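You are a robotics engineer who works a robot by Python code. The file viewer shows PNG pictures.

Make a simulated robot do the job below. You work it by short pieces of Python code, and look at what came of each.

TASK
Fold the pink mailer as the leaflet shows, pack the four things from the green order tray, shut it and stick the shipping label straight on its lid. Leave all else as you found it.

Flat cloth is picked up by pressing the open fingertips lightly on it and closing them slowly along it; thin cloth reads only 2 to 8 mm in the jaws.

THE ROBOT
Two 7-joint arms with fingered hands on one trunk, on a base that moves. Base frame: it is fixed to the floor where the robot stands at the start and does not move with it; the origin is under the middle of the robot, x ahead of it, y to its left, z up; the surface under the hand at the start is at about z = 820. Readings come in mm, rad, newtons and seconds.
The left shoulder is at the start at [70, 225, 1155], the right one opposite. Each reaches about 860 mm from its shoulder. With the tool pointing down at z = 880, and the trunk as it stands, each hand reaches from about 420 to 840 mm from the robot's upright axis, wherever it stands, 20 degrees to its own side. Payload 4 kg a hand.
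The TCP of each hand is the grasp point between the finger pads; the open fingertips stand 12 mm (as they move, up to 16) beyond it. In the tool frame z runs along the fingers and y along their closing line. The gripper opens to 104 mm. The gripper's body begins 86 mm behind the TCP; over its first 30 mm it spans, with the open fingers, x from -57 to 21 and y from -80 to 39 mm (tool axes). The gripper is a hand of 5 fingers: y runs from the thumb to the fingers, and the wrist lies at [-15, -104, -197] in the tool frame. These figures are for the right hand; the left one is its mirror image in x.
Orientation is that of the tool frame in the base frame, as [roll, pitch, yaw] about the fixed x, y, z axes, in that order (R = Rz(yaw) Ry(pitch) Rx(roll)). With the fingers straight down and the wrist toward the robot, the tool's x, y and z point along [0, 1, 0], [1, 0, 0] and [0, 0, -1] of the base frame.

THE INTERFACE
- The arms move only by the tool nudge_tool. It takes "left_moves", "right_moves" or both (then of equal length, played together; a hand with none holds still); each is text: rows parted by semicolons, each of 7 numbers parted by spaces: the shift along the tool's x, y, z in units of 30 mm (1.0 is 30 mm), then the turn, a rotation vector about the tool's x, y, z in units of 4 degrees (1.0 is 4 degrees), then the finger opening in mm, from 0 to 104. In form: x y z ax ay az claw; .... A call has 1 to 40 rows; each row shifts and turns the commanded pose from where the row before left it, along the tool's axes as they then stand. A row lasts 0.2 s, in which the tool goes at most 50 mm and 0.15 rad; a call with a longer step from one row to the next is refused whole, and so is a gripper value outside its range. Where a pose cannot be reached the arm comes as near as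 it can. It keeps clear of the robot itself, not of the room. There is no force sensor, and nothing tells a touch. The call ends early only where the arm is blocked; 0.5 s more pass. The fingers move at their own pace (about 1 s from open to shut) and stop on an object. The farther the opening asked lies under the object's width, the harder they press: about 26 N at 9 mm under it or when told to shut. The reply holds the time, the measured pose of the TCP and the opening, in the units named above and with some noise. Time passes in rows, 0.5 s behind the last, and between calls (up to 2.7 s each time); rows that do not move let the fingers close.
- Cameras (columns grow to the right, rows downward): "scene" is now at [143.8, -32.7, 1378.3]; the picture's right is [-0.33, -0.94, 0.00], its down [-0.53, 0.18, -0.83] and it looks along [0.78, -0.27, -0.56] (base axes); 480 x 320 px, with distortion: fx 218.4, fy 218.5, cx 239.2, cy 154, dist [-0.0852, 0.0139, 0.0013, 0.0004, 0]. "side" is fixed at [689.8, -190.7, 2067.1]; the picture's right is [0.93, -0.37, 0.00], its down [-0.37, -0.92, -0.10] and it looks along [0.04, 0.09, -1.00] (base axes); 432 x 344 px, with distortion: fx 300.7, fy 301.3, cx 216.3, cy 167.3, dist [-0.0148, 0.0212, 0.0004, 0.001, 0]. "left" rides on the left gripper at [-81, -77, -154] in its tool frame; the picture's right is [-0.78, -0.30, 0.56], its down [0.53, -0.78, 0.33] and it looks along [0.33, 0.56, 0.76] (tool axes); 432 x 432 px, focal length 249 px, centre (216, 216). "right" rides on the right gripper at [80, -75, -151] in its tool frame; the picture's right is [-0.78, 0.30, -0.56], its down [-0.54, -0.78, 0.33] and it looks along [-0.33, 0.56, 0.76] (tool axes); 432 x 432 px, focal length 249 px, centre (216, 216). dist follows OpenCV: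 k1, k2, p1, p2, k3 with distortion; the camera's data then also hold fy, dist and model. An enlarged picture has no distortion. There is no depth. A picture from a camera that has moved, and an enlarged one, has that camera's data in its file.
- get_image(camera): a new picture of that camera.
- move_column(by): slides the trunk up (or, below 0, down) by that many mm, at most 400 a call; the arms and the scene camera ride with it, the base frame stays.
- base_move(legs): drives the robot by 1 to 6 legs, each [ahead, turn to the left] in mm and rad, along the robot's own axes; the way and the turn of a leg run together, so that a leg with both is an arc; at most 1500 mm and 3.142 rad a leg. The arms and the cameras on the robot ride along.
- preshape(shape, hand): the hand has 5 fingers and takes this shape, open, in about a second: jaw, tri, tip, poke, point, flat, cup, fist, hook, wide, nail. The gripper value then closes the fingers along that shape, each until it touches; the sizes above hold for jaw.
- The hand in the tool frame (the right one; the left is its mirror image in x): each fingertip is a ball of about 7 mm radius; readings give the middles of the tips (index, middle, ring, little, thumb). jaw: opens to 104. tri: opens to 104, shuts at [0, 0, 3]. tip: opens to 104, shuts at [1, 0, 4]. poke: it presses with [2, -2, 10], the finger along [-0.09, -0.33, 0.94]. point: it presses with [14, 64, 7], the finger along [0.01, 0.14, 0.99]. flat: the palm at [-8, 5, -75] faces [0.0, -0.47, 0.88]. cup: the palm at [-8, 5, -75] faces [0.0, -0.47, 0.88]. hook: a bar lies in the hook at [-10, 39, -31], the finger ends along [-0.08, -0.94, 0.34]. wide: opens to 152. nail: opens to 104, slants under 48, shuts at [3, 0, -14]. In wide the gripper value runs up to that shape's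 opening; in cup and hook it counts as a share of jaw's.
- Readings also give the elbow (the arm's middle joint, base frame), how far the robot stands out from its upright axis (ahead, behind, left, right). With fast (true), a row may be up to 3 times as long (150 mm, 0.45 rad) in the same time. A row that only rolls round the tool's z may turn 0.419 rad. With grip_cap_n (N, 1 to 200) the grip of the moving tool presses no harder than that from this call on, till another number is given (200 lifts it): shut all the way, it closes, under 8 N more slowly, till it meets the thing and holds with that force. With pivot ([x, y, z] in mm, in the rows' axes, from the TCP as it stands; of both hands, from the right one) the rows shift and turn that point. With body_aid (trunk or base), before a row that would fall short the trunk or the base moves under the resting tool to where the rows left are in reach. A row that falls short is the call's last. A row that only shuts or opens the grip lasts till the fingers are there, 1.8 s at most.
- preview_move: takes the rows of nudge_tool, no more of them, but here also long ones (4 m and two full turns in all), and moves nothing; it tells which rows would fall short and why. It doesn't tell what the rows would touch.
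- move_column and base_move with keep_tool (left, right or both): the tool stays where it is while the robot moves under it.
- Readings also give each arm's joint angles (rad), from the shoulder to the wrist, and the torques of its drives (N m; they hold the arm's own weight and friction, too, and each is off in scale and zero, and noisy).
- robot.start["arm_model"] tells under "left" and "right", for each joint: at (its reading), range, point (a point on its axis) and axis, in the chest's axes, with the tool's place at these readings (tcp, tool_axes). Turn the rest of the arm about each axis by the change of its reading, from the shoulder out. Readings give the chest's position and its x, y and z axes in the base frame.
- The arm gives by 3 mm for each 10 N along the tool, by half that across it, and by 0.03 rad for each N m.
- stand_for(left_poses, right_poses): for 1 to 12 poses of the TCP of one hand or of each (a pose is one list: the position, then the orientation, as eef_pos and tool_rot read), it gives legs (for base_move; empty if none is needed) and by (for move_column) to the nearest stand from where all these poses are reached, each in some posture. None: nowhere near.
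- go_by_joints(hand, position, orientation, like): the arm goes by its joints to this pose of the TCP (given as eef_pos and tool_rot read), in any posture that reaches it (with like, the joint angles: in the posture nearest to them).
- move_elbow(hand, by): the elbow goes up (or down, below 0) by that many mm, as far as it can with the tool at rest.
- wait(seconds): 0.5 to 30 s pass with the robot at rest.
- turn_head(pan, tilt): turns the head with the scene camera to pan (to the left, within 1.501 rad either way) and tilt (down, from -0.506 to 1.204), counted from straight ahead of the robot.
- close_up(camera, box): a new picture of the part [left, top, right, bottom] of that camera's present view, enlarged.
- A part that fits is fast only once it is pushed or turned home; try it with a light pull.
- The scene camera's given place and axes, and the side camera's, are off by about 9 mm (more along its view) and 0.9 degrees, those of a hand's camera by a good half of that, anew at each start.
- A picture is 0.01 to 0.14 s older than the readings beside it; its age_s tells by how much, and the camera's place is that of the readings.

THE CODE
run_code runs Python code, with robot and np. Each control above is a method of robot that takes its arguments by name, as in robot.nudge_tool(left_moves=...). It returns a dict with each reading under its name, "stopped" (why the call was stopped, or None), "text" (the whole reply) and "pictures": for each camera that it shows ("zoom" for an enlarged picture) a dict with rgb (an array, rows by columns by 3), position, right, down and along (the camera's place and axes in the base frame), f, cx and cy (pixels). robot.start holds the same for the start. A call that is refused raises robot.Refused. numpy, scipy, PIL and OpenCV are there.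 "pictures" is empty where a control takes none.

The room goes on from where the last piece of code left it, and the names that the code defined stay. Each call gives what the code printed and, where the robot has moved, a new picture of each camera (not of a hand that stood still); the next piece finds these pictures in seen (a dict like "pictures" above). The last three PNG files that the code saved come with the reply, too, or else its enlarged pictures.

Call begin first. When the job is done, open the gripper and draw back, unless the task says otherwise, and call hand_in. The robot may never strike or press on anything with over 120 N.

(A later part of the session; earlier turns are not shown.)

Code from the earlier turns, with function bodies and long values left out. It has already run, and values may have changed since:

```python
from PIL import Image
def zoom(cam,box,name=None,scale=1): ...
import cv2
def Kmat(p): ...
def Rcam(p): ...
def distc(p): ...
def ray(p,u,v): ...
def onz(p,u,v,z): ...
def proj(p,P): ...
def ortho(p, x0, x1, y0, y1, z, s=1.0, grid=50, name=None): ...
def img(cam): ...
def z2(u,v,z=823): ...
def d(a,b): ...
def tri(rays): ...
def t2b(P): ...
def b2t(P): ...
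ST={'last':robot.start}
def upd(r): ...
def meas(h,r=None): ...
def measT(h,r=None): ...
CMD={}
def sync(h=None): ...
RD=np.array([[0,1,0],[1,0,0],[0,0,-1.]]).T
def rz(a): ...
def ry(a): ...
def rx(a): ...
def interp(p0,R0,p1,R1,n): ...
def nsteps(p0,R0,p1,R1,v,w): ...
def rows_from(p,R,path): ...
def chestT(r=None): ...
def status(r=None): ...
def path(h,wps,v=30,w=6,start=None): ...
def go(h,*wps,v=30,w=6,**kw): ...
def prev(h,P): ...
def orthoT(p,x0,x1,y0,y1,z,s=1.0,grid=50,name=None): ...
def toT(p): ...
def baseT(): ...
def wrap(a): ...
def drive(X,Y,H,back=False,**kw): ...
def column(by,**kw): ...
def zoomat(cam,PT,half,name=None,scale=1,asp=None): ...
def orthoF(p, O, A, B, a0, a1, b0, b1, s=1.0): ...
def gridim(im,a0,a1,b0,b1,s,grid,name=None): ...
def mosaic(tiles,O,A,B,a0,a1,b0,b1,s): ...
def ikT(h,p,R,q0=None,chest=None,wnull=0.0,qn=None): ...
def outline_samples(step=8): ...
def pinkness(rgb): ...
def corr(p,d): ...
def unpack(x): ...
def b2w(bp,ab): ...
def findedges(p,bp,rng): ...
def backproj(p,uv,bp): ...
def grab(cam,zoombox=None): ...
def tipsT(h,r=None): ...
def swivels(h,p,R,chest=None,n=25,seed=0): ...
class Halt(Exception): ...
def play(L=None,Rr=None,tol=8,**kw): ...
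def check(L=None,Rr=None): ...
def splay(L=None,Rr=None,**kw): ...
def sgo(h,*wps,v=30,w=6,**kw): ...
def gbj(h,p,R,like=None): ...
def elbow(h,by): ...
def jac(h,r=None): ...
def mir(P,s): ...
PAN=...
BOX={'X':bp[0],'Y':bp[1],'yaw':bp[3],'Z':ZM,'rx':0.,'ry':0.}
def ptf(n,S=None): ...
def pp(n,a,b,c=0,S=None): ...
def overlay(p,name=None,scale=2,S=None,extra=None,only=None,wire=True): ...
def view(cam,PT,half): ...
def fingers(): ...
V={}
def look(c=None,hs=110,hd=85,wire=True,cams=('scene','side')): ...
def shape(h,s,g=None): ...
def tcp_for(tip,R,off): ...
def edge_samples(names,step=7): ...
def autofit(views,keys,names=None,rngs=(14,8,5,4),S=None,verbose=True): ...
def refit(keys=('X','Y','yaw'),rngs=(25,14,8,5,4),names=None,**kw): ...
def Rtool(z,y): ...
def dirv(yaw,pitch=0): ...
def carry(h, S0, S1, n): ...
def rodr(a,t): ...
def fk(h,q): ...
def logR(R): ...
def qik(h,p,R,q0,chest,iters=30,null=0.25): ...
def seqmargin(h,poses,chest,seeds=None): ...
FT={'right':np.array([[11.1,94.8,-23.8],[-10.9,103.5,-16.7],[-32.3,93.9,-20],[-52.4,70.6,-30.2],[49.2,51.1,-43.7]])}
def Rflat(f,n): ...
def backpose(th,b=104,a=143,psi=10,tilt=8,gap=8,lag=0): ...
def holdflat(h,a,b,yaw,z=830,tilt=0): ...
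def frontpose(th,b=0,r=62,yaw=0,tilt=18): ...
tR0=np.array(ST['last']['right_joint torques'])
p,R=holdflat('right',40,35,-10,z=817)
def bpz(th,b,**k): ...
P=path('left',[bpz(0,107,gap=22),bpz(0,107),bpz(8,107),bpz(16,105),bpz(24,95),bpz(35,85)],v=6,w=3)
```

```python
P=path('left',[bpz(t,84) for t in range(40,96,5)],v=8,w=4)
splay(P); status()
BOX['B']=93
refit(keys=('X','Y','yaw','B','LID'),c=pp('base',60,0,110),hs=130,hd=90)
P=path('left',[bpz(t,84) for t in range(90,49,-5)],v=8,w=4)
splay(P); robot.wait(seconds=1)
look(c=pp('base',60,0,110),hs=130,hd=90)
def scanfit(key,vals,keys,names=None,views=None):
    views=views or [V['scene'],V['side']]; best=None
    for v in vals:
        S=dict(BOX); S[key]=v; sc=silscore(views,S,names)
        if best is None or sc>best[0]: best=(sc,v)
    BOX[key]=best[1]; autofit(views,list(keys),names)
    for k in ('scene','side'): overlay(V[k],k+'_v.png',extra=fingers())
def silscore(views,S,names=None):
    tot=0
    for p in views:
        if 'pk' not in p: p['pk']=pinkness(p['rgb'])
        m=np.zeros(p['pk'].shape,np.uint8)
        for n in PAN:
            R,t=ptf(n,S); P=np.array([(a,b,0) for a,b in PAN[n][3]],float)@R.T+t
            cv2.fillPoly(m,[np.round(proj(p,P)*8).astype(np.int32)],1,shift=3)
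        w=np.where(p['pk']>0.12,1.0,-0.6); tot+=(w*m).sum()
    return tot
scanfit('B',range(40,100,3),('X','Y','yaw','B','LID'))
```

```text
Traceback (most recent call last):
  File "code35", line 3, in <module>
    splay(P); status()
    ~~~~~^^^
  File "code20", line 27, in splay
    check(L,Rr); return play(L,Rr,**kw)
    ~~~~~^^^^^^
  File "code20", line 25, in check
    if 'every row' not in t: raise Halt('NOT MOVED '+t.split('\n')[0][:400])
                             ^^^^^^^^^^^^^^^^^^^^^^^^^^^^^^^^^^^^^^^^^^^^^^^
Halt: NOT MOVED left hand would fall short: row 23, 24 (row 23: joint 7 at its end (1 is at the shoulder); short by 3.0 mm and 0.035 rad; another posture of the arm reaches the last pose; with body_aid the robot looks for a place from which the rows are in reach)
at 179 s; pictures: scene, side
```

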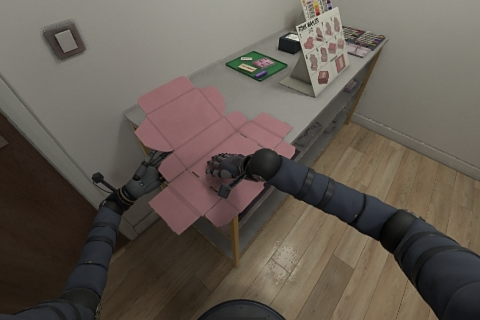

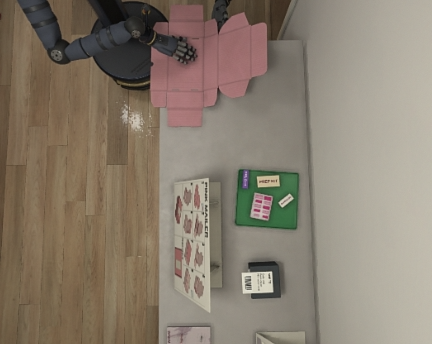

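```python
def silscore(views,S,names=None):
    tot=0
    for p in views:
        if 'pk' not in p: p['pk']=pinkness(p['rgb'])
        m=np.zeros(p['pk'].shape,np.uint8)
        for n in PAN:
            R,t=ptf(n,S); P=np.array([(a,b,0) for a,b in PAN[n][3]],float)@R.T+t
            cv2.fillPoly(m,[np.round(proj(p,P)*8).astype(np.int32)],1,shift=3)
        w=np.where(p['pk']>0.12,1.0,-0.6); tot+=(w*m).sum()
    return tot
def scanfit(key,vals,keys,names=None,views=None):
    views=views or [V['scene'],V['side']]; best=None
    for v in vals:
        S=dict(BOX); S[key]=v; sc=silscore(views,S,names)
        if best is None or sc>best[0]: best=(sc,v)
    BOX[key]=best[1]; autofit(views,list(keys),names)
    for k in ('scene','side'): overlay(V[k],k+'_v.png',extra=fingers())
P=path('left',[bpz(t,84) for t in range(40,76,5)],v=8,w=4)
splay(P); status()
look(c=pp('base',80,0,110),hs=130,hd=90); scanfit('B',range(60,85,3),('X','Y','yaw','B','LID'))
P=path('left',[bpz(t,84) for t in range(70,29,-5)],v=8,w=4)
splay(P); robot.wait(seconds=1)
look(c=pp('base',80,0,110),hs=130,hd=90); scanfit('B',range(20,85,3),('X','Y','yaw','B','LID'))
```

```text
t 182.6 stopped: None
L [158.7  83.2 906.2] err [ 0.1  0.3 -0.7] [ 0.4 -0.2  0.6] open 95.9 flat q [ 0.21  0.41  0.02  1.28 -1.03  1.42 -2.99] elb [ 69. 449. 888.]
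R [ 44.  -29.5 805. ] err [-0.9 -2.6  4.7] [-0.4 -2.  -0.5] open 0.0 flat q [ 0.73  0.36 -1.12  1.76  0.52 -1.14  0.47] elb [-367.  -93.  956.]
chest [-303.   336.4 1181.7] hd -50.0
{'X': 102.9, 'Y': -92.0, 'yaw': -0.6, 'B': 74.3, 'LID': -2.5} n [170, 226] med 0.54
{'X': 103.3, 'Y': -90.9, 'yaw': -0.5, 'B': 40.7, 'LID': -2.7} n [169, 240] med 0.35
at 189 s; pictures: scene, left, side, scene_v.png, side_v.png
```

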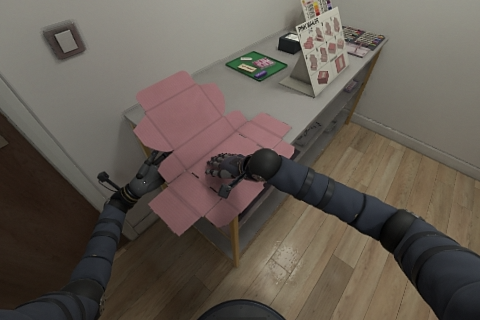

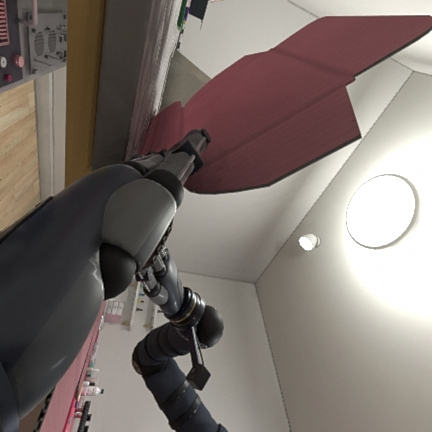

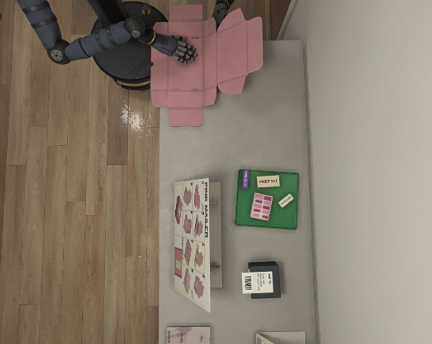

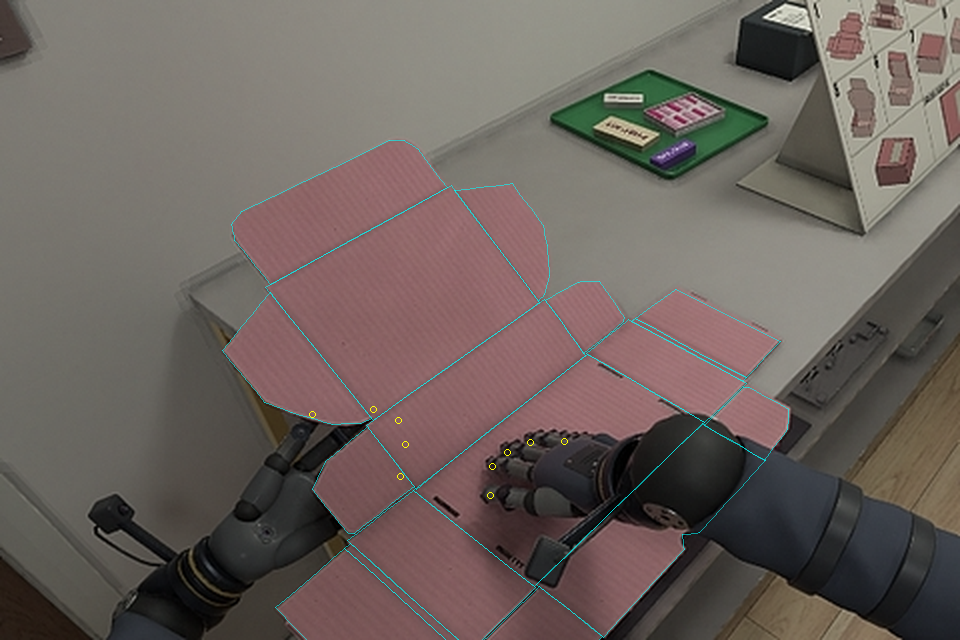

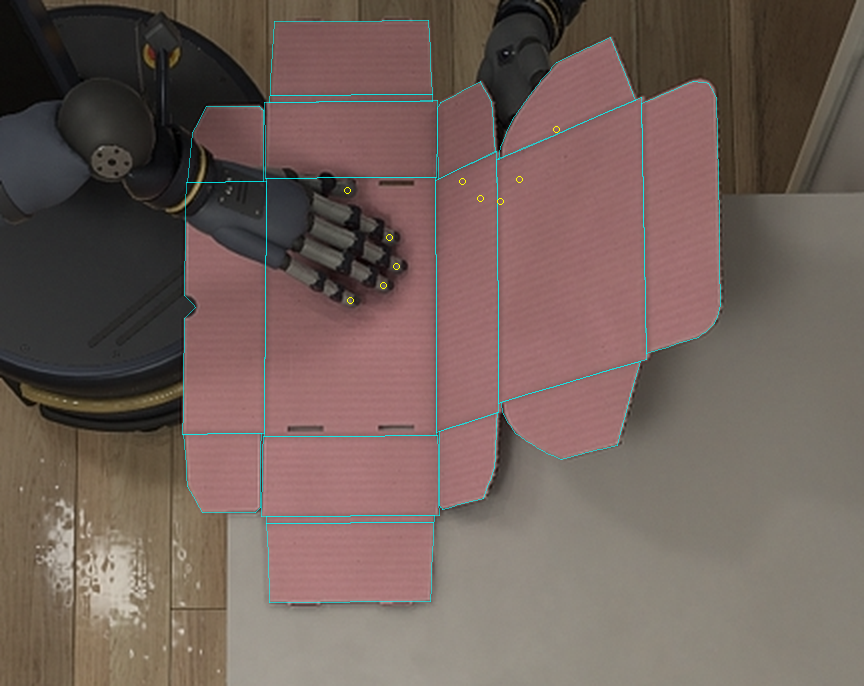

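```python
def family(h,p,R,q0,chest=None,n=14,step=0.18):
    chest=chest or chestT(); q,m,pts=qik(h,p,R,q0,chest,null=0); out=[(q,m,pts[3])]
    for sg in (1,-1):
        qq=q.copy(); prevn=None
        for i in range(n):
            t,Q,pt,axs=fk(h,qq); J=np.r_[np.cross(axs,t-pt).T/300,axs.T]; nv=np.linalg.svd(J)[2][-1]
            nv=nv*sg if prevn is None else nv*np.sign(nv@prevn); prevn=nv
            qq,m,pts=qik(h,p,R,qq+nv*step,chest,iters=6,null=0)
            if m<=0.0: break
            out.append((qq,m,pts[3])) if sg>0 else out.insert(0,(qq,m,pts[3]))
    return out
def showfam(F,k=2):
    for q,m,e in F[::k]: print(np.array2string(q,precision=2),'%.2f'%m,e.round())
qL=np.array(ST['last']['left_joint angles'])
for th,psi in ((75,0),(120,0),(120,15)):
    print(th,psi); p,R=backpose(th,70,psi=psi,lag=10 if th>100 else 0)
    showfam(family('left',p,R,np.array([0.8,0.8,-0.9,1.4,-0.9,1.2,-2.6])),3)
print('other'); p,R=bpz(120,70); showfam(family('left',p,R,np.array([0.2,0.4,0,1.4,1.9,-1.4,0.])),3)
```

```text
75 0
[ 0.23  0.44 -0.06  1.26 -0.97  1.36 -3.  ] -0.08 [ 77. 450. 895.]
[ 0.25  0.22  0.24  1.26 -1.28  1.56 -2.93] 0.07 [ 37. 402. 876.]
[ 0.34  0.02  0.55  1.26 -1.59  1.8  -2.9 ] 0.02 [  7. 343. 876.]
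120 0
[ 0.11  0.34  0.07  1.61 -1.47  1.35 -3.  ] -0.63 [ 35. 458. 875.]
120 15
[ 0.24  0.12  0.31  1.3  -1.52  1.66 -3.  ] -1.75 [ 11. 383. 869.]
other
[ 0.15  0.08  0.32  1.68  1.32 -1.62 -0.17] 0.08 [-16. 395. 860.]
[ 0.1   0.35  0.06  1.68  1.57 -1.32 -0.14] 0.35 [ 35. 462. 876.]
[ 0.12  0.62 -0.21  1.68  1.83 -1.04 -0.18] 0.62 [ 92. 508. 915.]
[ 0.23  0.83 -0.5   1.68  2.1  -0.82 -0.29] 0.76 [141. 528. 963.]
[ 0.41  0.98 -0.81  1.68  2.4  -0.67 -0.47] 0.47 [ 176.  529. 1007.]
[ 0.63  1.06 -1.13  1.68  2.69 -0.58 -0.68] 0.17 [ 199.  522. 1042.]
at 189 s; pictures: none, as the robot has not moved
```

```python
def poseq(h,q):
    c,C=chestT(); t,Q,_,_=fk(h,np.array(q,float)); return c+C@t,C@Q
p,R=bpz(28,84); p2,R2=bpz(28,260)
sgo('left',(p,R),(p2,R2),(p2+[0,60,100],R2),v=25); status()
q=np.array(ST['last']['left_joint angles']); qa=q.copy(); qa[5]=0.3
pa,Ra=poseq('left',qa); print(pa,pa+Ra@FT['left'][1])
qb=qa.copy(); qb[4]+=np.pi; qb[5]=-0.3; qb[6]+=np.pi; print(qb)
```

```text
t 192.1 stopped: None
L [228.8 322.  997.3] err [ 1.   0.8 -1.2] [ 0.1 -0.1 -0.2] open 0.0 flat q [-0.34  0.56  0.47  1.49 -0.41  1.53 -2.31] elb [  7. 602. 916.]
R [ 43.7 -28.7 803.6] err [-1.2 -1.9  3.3] [-0.4 -1.8 -0.2] open 0.0 flat q [ 0.74  0.36 -1.12  1.76  0.53 -1.14  0.47] elb [-367.  -92.  952.]
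chest [-303.2  336.7 1181.5] hd -50.0
[462.8 352.7 901.6] [509.  329.6 806.7]
[-0.3  0.6  0.5  1.5  2.7 -0.3  0.8]
at 192 s; pictures: scene, left, side
```

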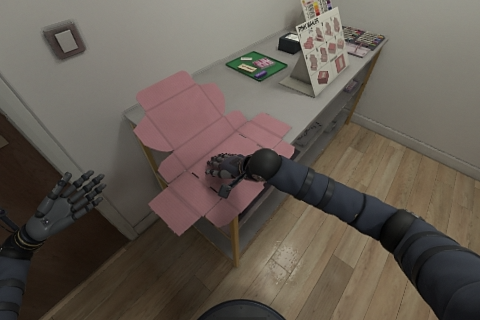

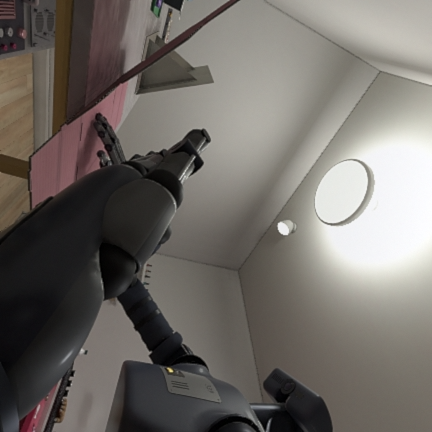

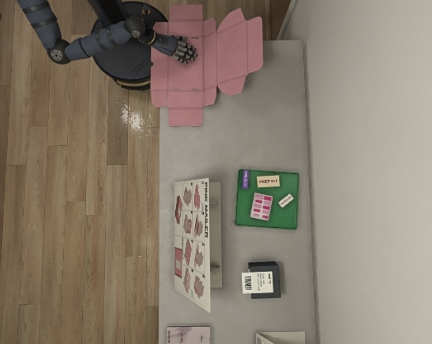

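```python
qa=np.array([-0.7,0.5,0.4,1.85,-0.4,0.3,-2.35]); pa,Ra=poseq('left',qa); print(pa,pa+Ra@FT['left'][1])
def jwps(h,q1,n=6,q0=None):
    q0=np.array(ST['last'][h+'_joint angles']) if q0 is None else q0
    return [poseq(h,q0+(q1-q0)*i/n) for i in range(1,n+1)]
wp=jwps('left',qa); print([(a+b@FT['left'][1]).round() for a,b in wp])
sgo('left',*wp,v=35,w=7); status()
q=np.array(ST['last']['left_joint angles']); qb=q.copy(); qb[4]+=np.pi; qb[5]*=-1; qb[6]+=np.pi
gbj('left',CMD['left'][0],CMD['left'][1],qb); status()
```

```text
[310.6 315.8 875.8] [343.7 291.4 775.8]
[array([271., 220., 925.]), array([294., 218., 899.]), array([314., 225., 870.]), array([329., 239., 839.]), array([339., 262., 807.]), array([344., 291., 776.])]
t 195.0 stopped: None
L [309.4 314.9 875.6] err [-1.2 -0.9 -0.2] [ 0.2 -0.1 -0.1] open 0.0 flat q [-0.66  0.42  0.46  1.85 -0.71  0.35 -2.09] elb [-83. 649. 933.]
R [ 43.7 -28.7 803.7] err [-1.2 -1.9  3.4] [-0.4 -1.8 -0.2] open 0.0 flat q [ 0.74  0.36 -1.12  1.76  0.53 -1.14  0.47] elb [-367.  -94.  956.]
chest [-303.1  336.5 1181.5] hd -50.0
t 199.4 stopped: None
L [311.4 315.8 875.1] err [ 0.8 -0.1 -0.7] [ 0.  -0.   0.2] open 0.0 flat q [-0.64  0.39  0.47  1.85  2.35 -0.36  1.11] elb [-89. 646. 930.]
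R [ 43.8 -28.5 803.9] err [-1.1 -1.6  3.6] [-0.4 -1.9 -0.1] open 0.0 flat q [ 0.75  0.37 -1.13  1.76  0.53 -1.13  0.48] elb [-368.  -96.  959.]
chest [-303.1  336.7 1181.8] hd -50.0
at 199 s; pictures: scene, left, side
```

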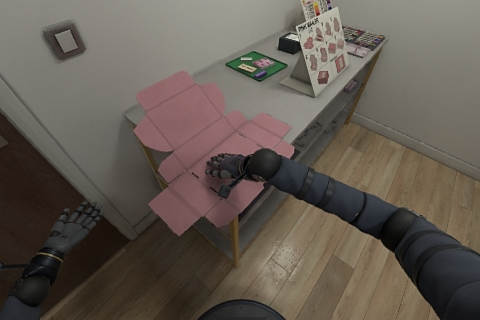

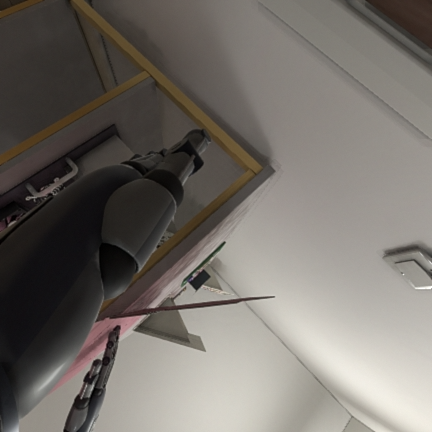

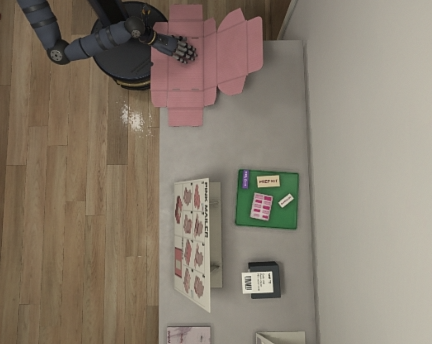

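```python
p2,R2=bpz(33,260)
sgo('left',(p2+[20,20,20],R2),(p2,R2),bpz(33,88),v=25); status()
P=path('left',[bpz(t,85 if t<65 else 78) for t in range(38,116,7)],v=8,w=4)
splay(P); status()
look(c=pp('base',40,0,120),hs=140,hd=90); scanfit('B',range(100,125,3),('X','Y','yaw','B','LID'))
Image.open('scene_v.png').save('a.png')
P=path('left',[bpz(t,78) for t in range(108,70,-7)],v=8,w=4)
splay(P); robot.wait(seconds=1)
look(c=pp('base',60,0,120),hs=140,hd=90); scanfit('B',range(60,115,3),('X','Y','yaw','B','LID'))
```

```text
t 203.9 stopped: None
L [219.7  89.3 902. ] err [ 0.1  0.  -0.1] [-0.2  0.2 -0.1] open 0.0 flat q [ 0.26  0.26  0.17  0.96  2.3  -1.52  0.54] elb [ 44. 407. 878.]
R [ 43.8 -28.4 803.6] err [-1.1 -1.5  3.3] [-0.3 -1.8 -0.1] open 0.0 flat q [ 0.75  0.37 -1.13  1.76  0.53 -1.13  0.47] elb [-364.  -97.  958.]
chest [-303.1  336.9 1182.2] hd -50.0
t 209.1 stopped: None
L [110.2  80.7 872.8] err [2.  0.6 1.8] [-0.3 -0.2  0.4] open 0.0 flat q [ 0.1   0.41  0.03  1.65  1.69 -1.28 -0.11] elb [ 49. 477. 884.]
R [ 43.7 -28.5 803.7] err [-1.2 -1.6  3.4] [-0.3 -1.8 -0.1] open 0.0 flat q [ 0.75  0.37 -1.13  1.76  0.53 -1.13  0.48] elb [-369.  -95.  954.]
chest [-302.9  336.6 1181.8] hd -50.0
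{'X': 103.6, 'Y': -91.1, 'yaw': -0.4, 'B': 114.0, 'LID': -2.0} n [155, 203] med 0.38
{'X': 103.1, 'Y': -90.9, 'yaw': -0.5, 'B': 72.6, 'LID': -1.3} n [174, 233] med 0.32
at 213 s; pictures: scene, left, side, a.png, scene_v.png, side_v.png
```

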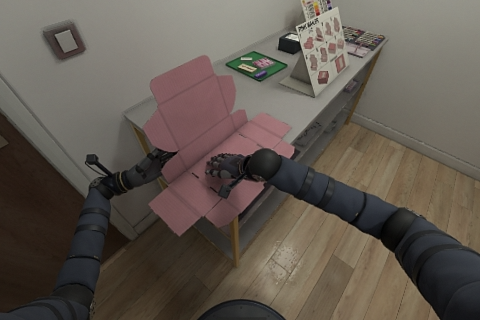

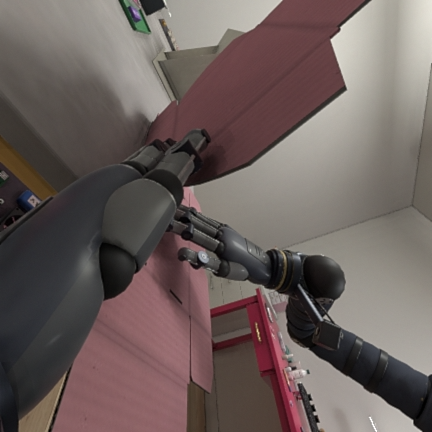

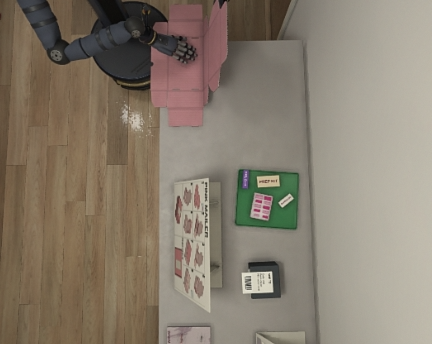

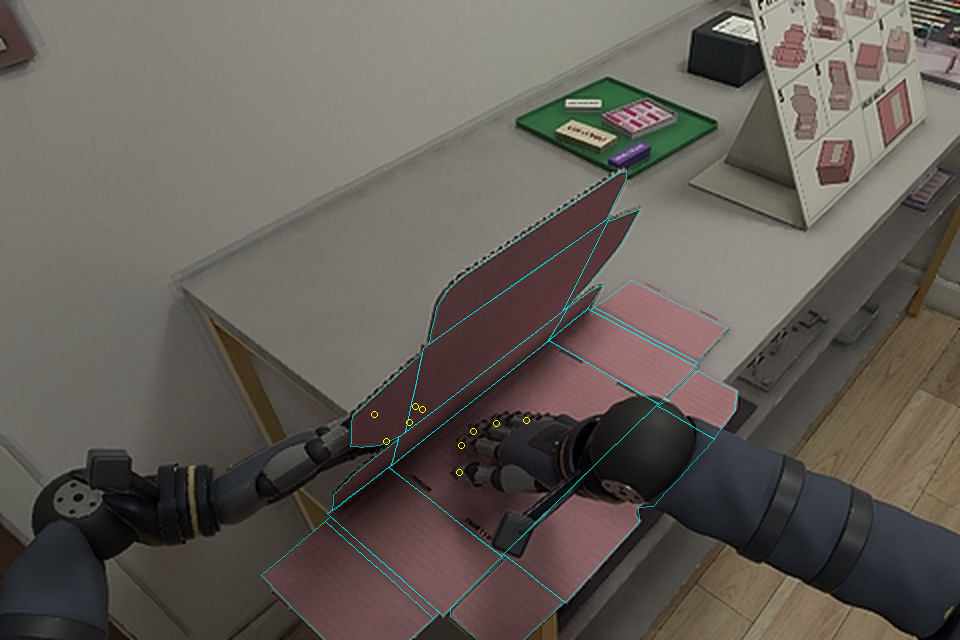

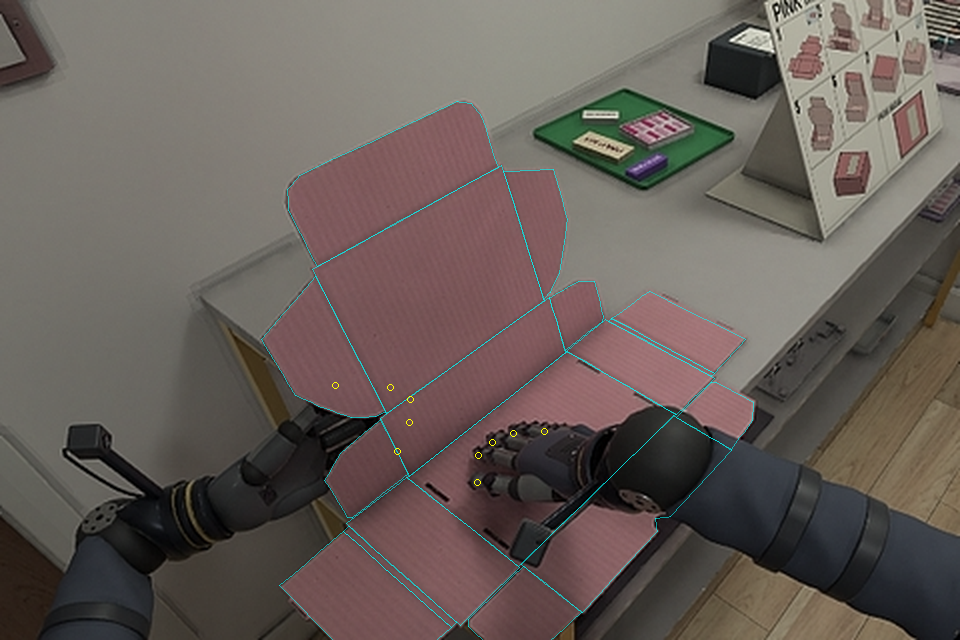

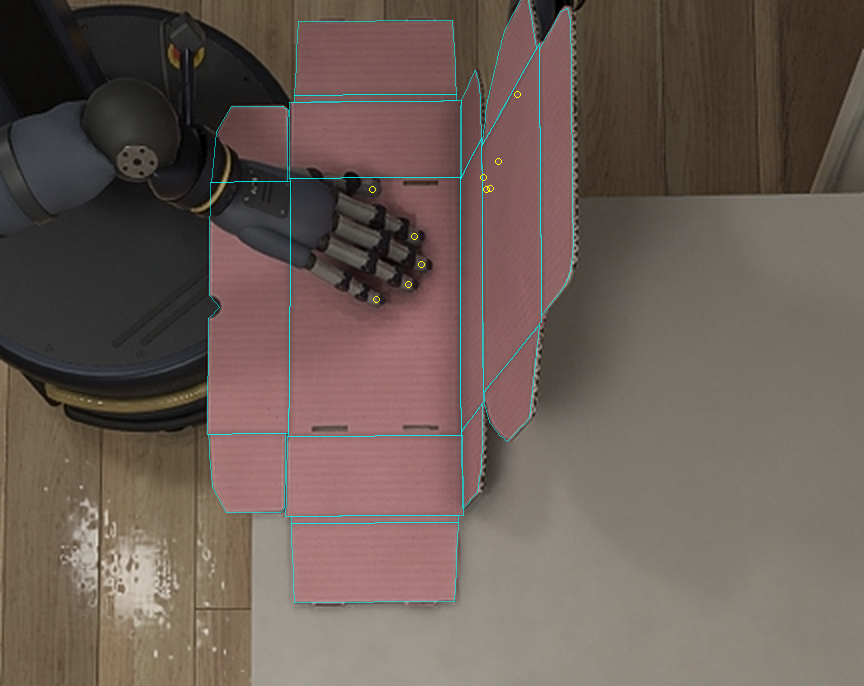

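```python
P=path('left',[bpz(t,82) for t in range(66,44,-7)],v=8,w=4)
splay(P)
look(c=pp('base',60,0,120),hs=140,hd=90); scanfit('B',range(45,90,3),('X','Y','yaw','B','LID'))
robot.wait(seconds=10)
look(c=pp('base',60,0,120),hs=140,hd=90); scanfit('B',range(45,90,3),('X','Y','yaw','B','LID'))
```

```text
{'X': 103.2, 'Y': -90.8, 'yaw': -0.5, 'B': 69.7, 'LID': -1.3} n [171, 235] med 0.33
{'X': 103.2, 'Y': -90.7, 'yaw': -0.5, 'B': 69.7, 'LID': -1.4} n [176, 238] med 0.34
at 225 s; pictures: scene, left, side, scene_v.png, side_v.png
```

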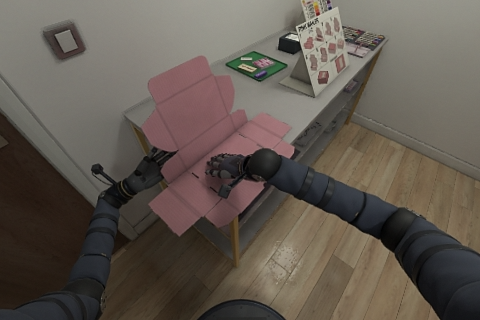

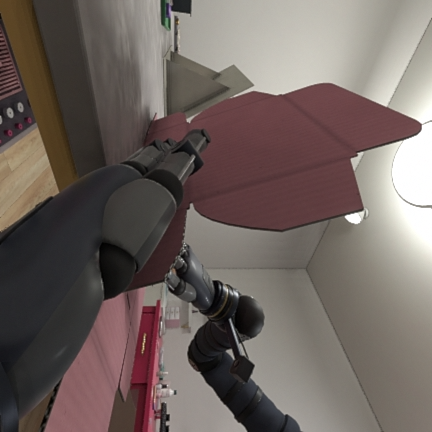

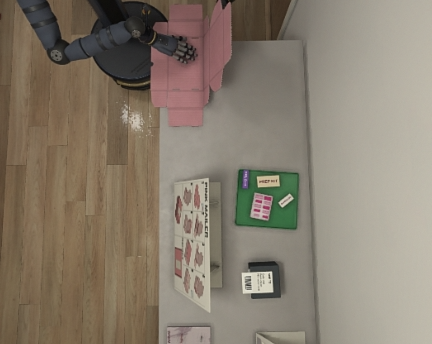

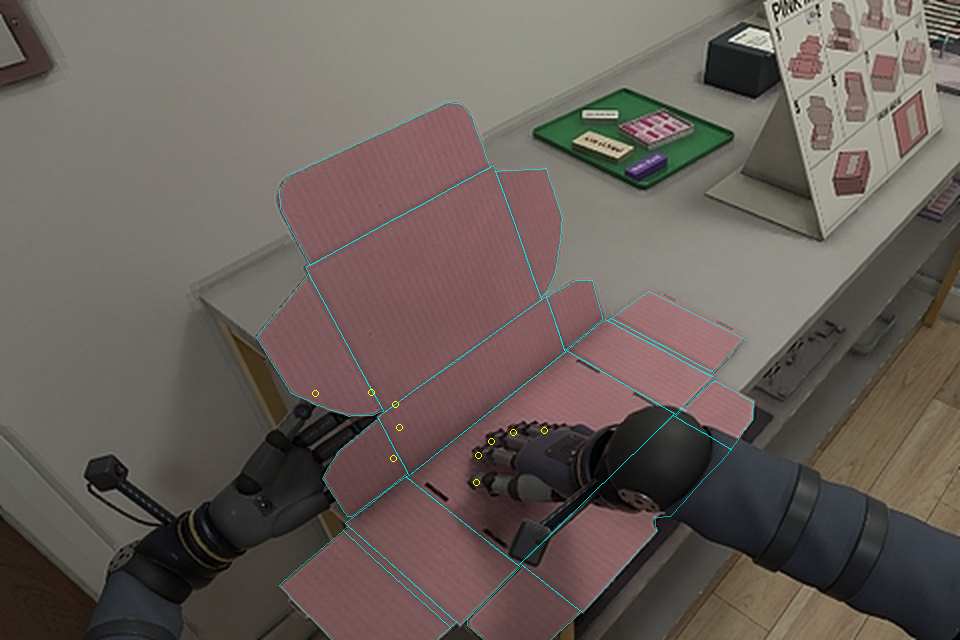

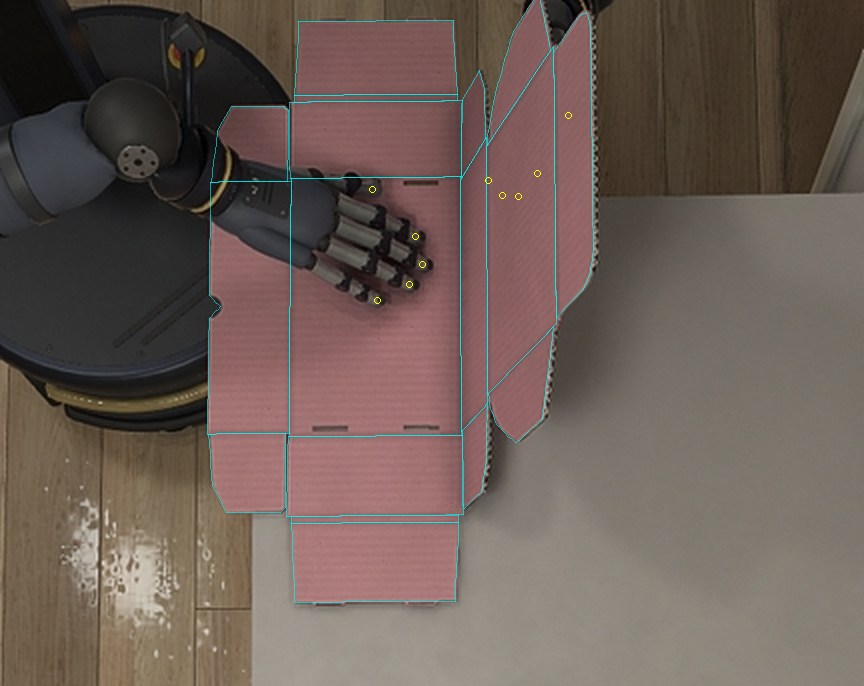

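```python
p,R=holdflat('right',40,35,-10,z=845); sgo('right',(p,R),v=10,tol=12)
p,R=holdflat('right',22,45,-10,z=845,tilt=15); sgo('right',(p,R),v=15)
p,R=holdflat('right',22,45,-10,z=815,tilt=15); sgo('right',(p,R),v=8,tol=15); print(tipsT('right'))
tL0=np.array(ST['last']['left_joint torques'])
P=path('left',[bpz(t,78,lag=max(0,(t-110)/3)) for t in list(range(55,132,7))+[135,139]],v=9,w=4)
splay(P); status(); print(tipsT('left'))
look(c=pp('base',0,0,100),hs=140,hd=90); scanfit('B',range(120,150,3),('X','Y','yaw','B','LID'))
Image.open('scene_v.png').save('a.png')
P=path('left',[bpz(t,78,lag=max(0,(t-110)/3)) for t in range(132,60,-7)],v=9,w=4)
splay(P); robot.wait(seconds=1)
look(c=pp('base',60,0,120),hs=140,hd=90); scanfit('B',range(60,115,3),('X','Y','yaw','B','LID'))
```

```text
[[120.5 -22.5 827.2]
 [127.2 -46.3 827.7]
 [113.  -66.2 827.1]
 [ 82.5 -82.5 827.1]
 [ 79.8  13.9 836.4]]
t 234.3 stopped: None
L [ 91.8  81.1 845. ] err [2.4 0.6 0.5] [-0.4 -0.2  0.4] open 0.0 flat q [ 0.02  0.43 -0.01  1.78  1.53 -1.19 -0.22] elb [ 39. 494. 882.]
R [ 35.3 -18.8 777.5] err [ 1.8 -1.   5.4] [-0.5 -2.  -0.1] open 96.0 flat q [ 0.52  0.45 -1.11  1.84  0.19 -0.82  0.59] elb [-427.  -67.  921.]
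chest [-302.8  337.1 1180.7] hd -50.0
[[130.1  -1.7 893. ]
 [143.5 -12.3 874.2]
 [157.   -2.7 857.4]
 [172.9  20.9 841.8]
 [114.2  43.5 917.6]]
{'X': 96.2, 'Y': -90.4, 'yaw': 0.2, 'B': 128.8, 'LID': -4.1} n [167, 206] med 0.38
{'X': 96.0, 'Y': -90.1, 'yaw': 0.2, 'B': 87.2, 'LID': 0.3} n [156, 336] med 0.39
at 240 s; pictures: scene, right, left, side, a.png, scene_v.png, side_v.png
```

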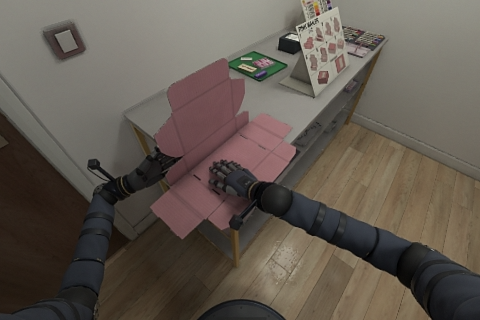

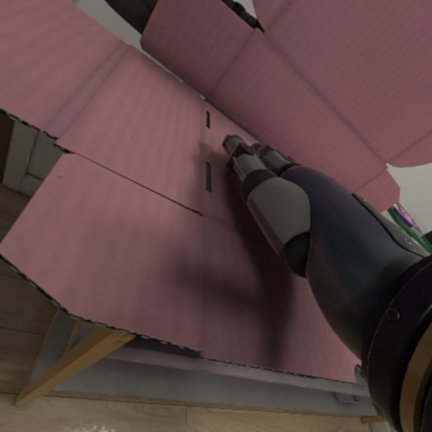

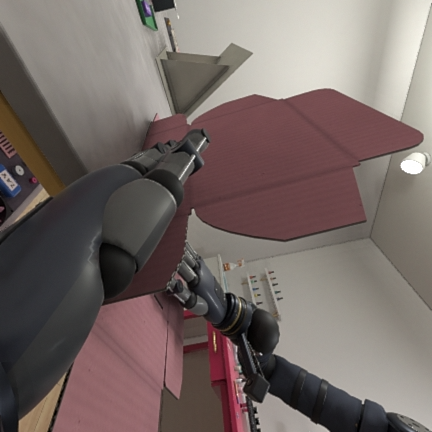

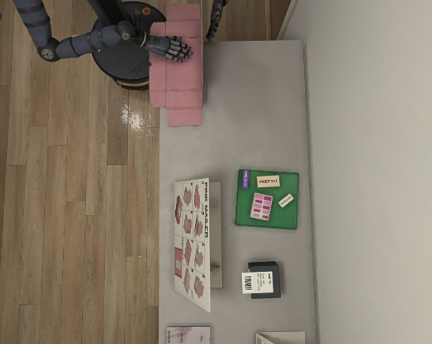

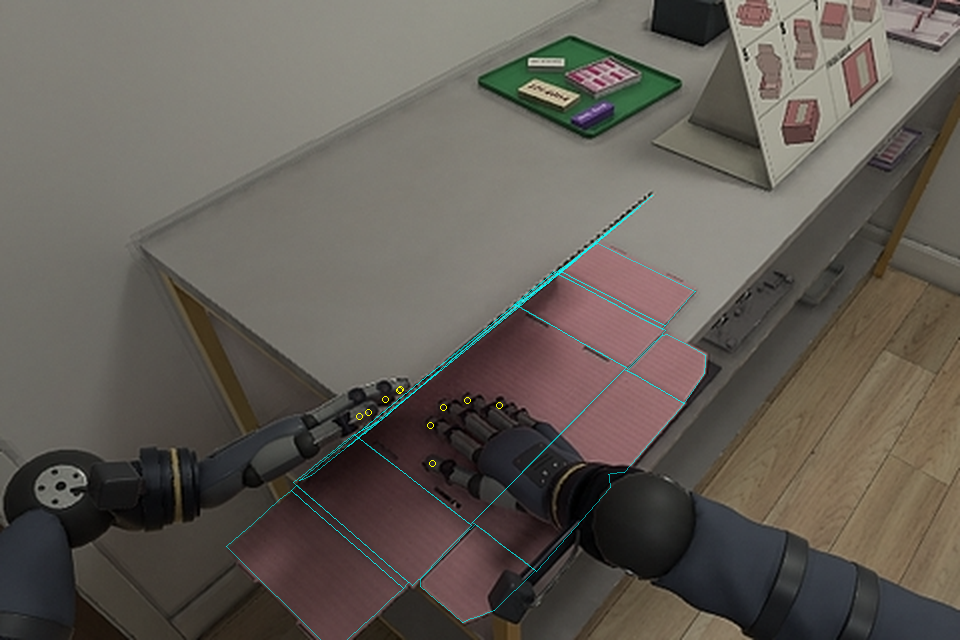

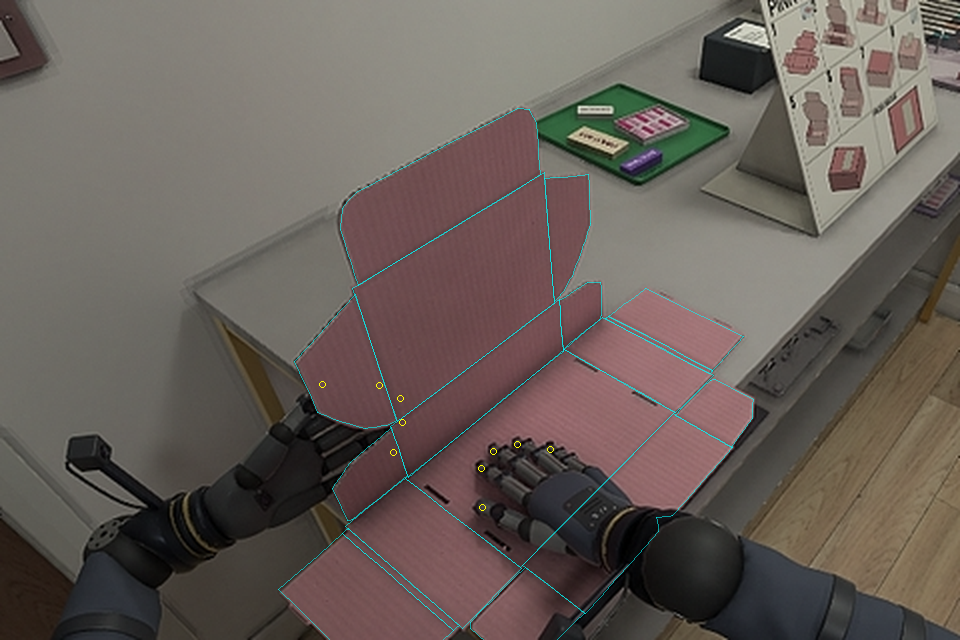

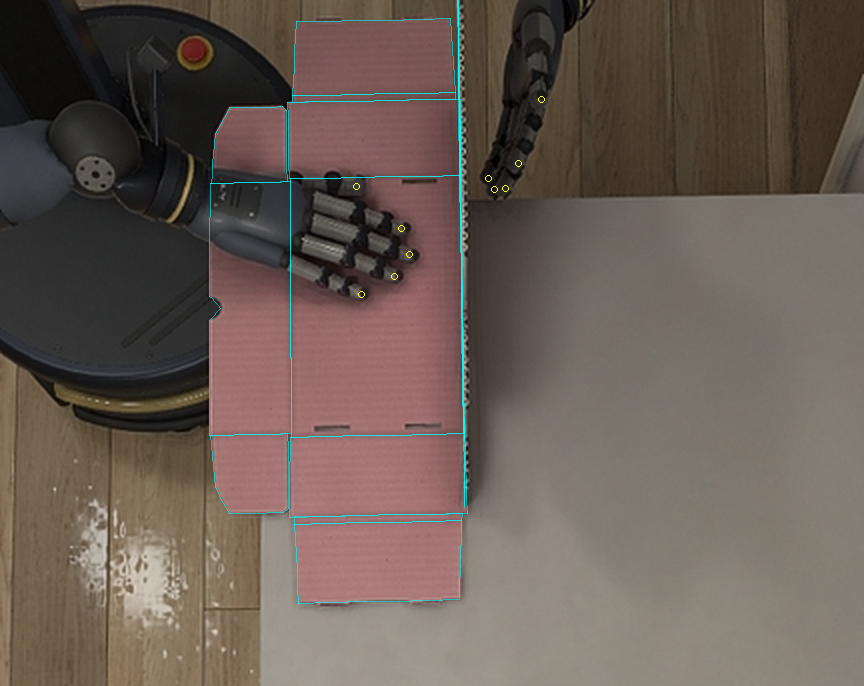

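```python
p,R,_=CMD['right']
sgo('right',(p+[0,0,50],R),(p+[-190,-10,60],R),v=20,tol=15)
p,R=bpz(66,260); sgo('left',(p,R),(p+[0,30,120],R),v=25)
shape('left','jaw')
Rl=rz(-88)@RD
hp=pp('base',3,16); 
P=path('left',[(hp+[20,260,190],rz(-70)@RD),(hp+[0,100,110],Rl),(hp+[0,0,40],Rl)])
splay(P); status()
p,R=frontpose(0,0,yaw=-10); 
sgo('right',(p+[-50,0,40],R),(p+[-50,0,-10],R),v=20)
status(); print(tipsT('right'))
look(c=pp('base',-20,0,60),hs=140,hd=90)
```

```text
t 254.6 stopped: None
L [ 96.2 -72.5 864.6] err [-2.8  1.5  2.1] [-0.5  1.9  0.3] open 102.1 jaw q [ 0.79  0.42 -0.86  1.68  0.76 -1.25  0.23] elb [154. 328. 976.]
R [-158.   -28.3  831.2] err [-1.6 -0.5 -0.9] [ 0.1 -0.1 -0.1] open 96.2 flat q [ 0.27  1.08 -0.97  2.4   0.24 -0.75  0.71] elb [-610.  -86. 1018.]
chest [-303.1  336.5 1181.5] hd -50.0
t 256.3 stopped: None
L [ 96.3 -72.6 864.5] err [-2.6  1.5  2. ] [-0.5  1.9  0.3] open 102.1 jaw q [ 0.79  0.42 -0.86  1.68  0.76 -1.25  0.23] elb [152. 327. 975.]
R [-185.4  -65.9  752.7] err [-2.3 -2.  -3.4] [ 0.2  0.1 -0.1] open 96.2 flat q [ 0.09  1.11 -0.92  2.14  0.07 -0.37  0.75] elb [-636.  -67. 1021.]
chest [-303.2  336.4 1181.5] hd -50.0
[[-100.5  -67.9  806.2]
 [ -93.8  -93.8  804.6]
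 [-106.7 -113.4  804.6]
 [-136.7 -130.4  806.5]
 [-140.6  -33.3  815.3]]
at 256 s; pictures: scene, right, left, side, scene_v.png, side_v.png
```

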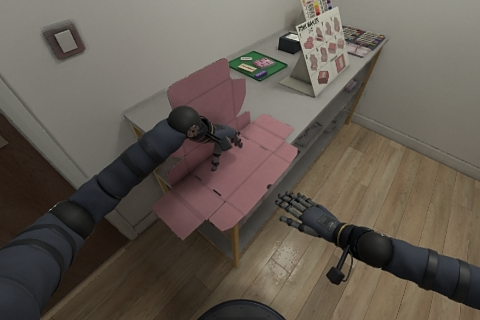

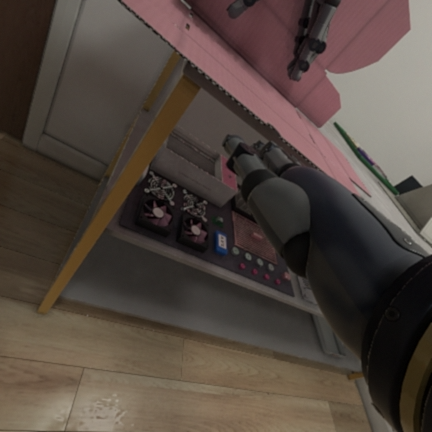

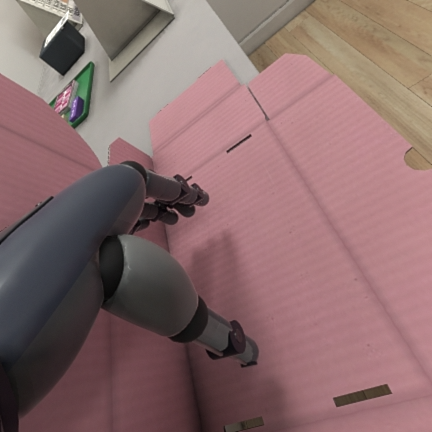

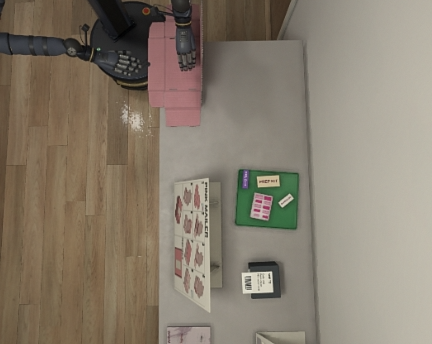

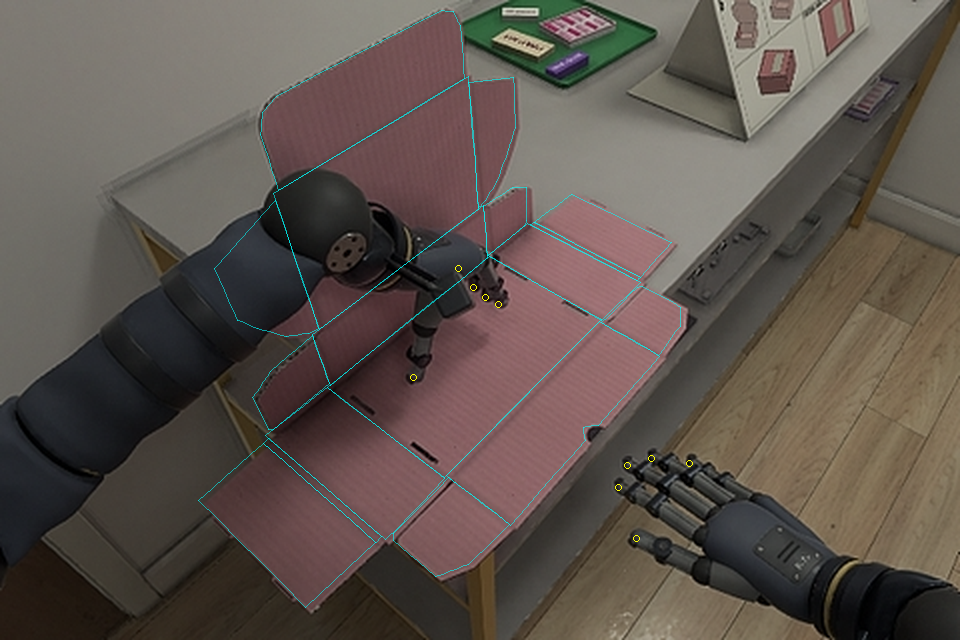

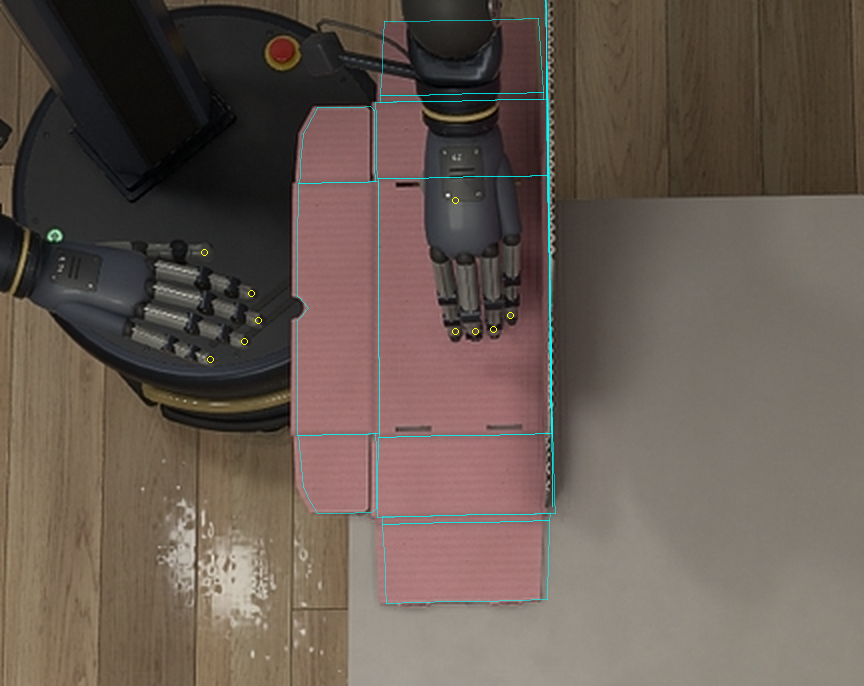

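```python
autofit([V['scene'],V['side']],['X','Y','yaw','B'])
hp=pp('base',0,16)
sgo('left',([hp[0],hp[1],845],Rl),([hp[0],hp[1],829],Rl,None,5),tol=12); print(tipsT('left'))
def fp(th,r=62): return frontpose(th,36,r=r,yaw=-10,tilt=18-18*min(1,th/90))
p,R=fp(0)
P=path('right',[(p+[-50,0,-10],R,None,20),(p+[0,0,-10],R,None,15),fp(0)]+[fp(t,62-t/15) for t in range(10,61,10)],v=7,w=4)
splay(None,P); status(); print(tipsT('right'))
look(c=pp('base',-20,0,60),hs=140,hd=90); scanfit('F',range(40,75,3),('X','Y','yaw','F'))
```

```text
{'X': 90.0, 'Y': -91.0, 'yaw': -0.1, 'B': 85.9} n [208, 239] med 0.49
[[  83.7 -135.   831.4]
 [ 101.1 -134.8  830. ]
 [ 117.2 -134.4  833.6]
 [ 133.2 -130.7  852.3]
 [  84.1  -15.2  830.3]]
t 262.3 stopped: None
L [ 89.4 -75.5 837.7] err [-0.7 -0.5  8.7] [-1.4  1.6  0.6] open 95.0 jaw q [ 0.74  0.4  -0.88  1.66  0.7  -1.18  0.24] elb [143. 335. 965.]
R [-124.5  -25.5  839.2] err [-3.5  0.9 -1.9] [ 0.2 -0.  -0.1] open 96.2 flat q [ 0.52  0.9  -1.04  2.34  0.49 -1.06  0.61] elb [-544. -109.  994.]
chest [-304.4  337.2 1178.5] hd -50.0
[[-30.9 -29.8 873.2]
 [-25.5 -53.3 867.6]
 [-37.3 -74.9 872.4]
 [-66.1 -91.  879.4]
 [-67.8   4.8 892.6]]
{'X': 94.5, 'Y': -91.7, 'yaw': -0.6, 'F': 52.5} n [142, 87] med 0.55
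at 263 s; pictures: scene, right, left, side, scene_v.png, side_v.png
```

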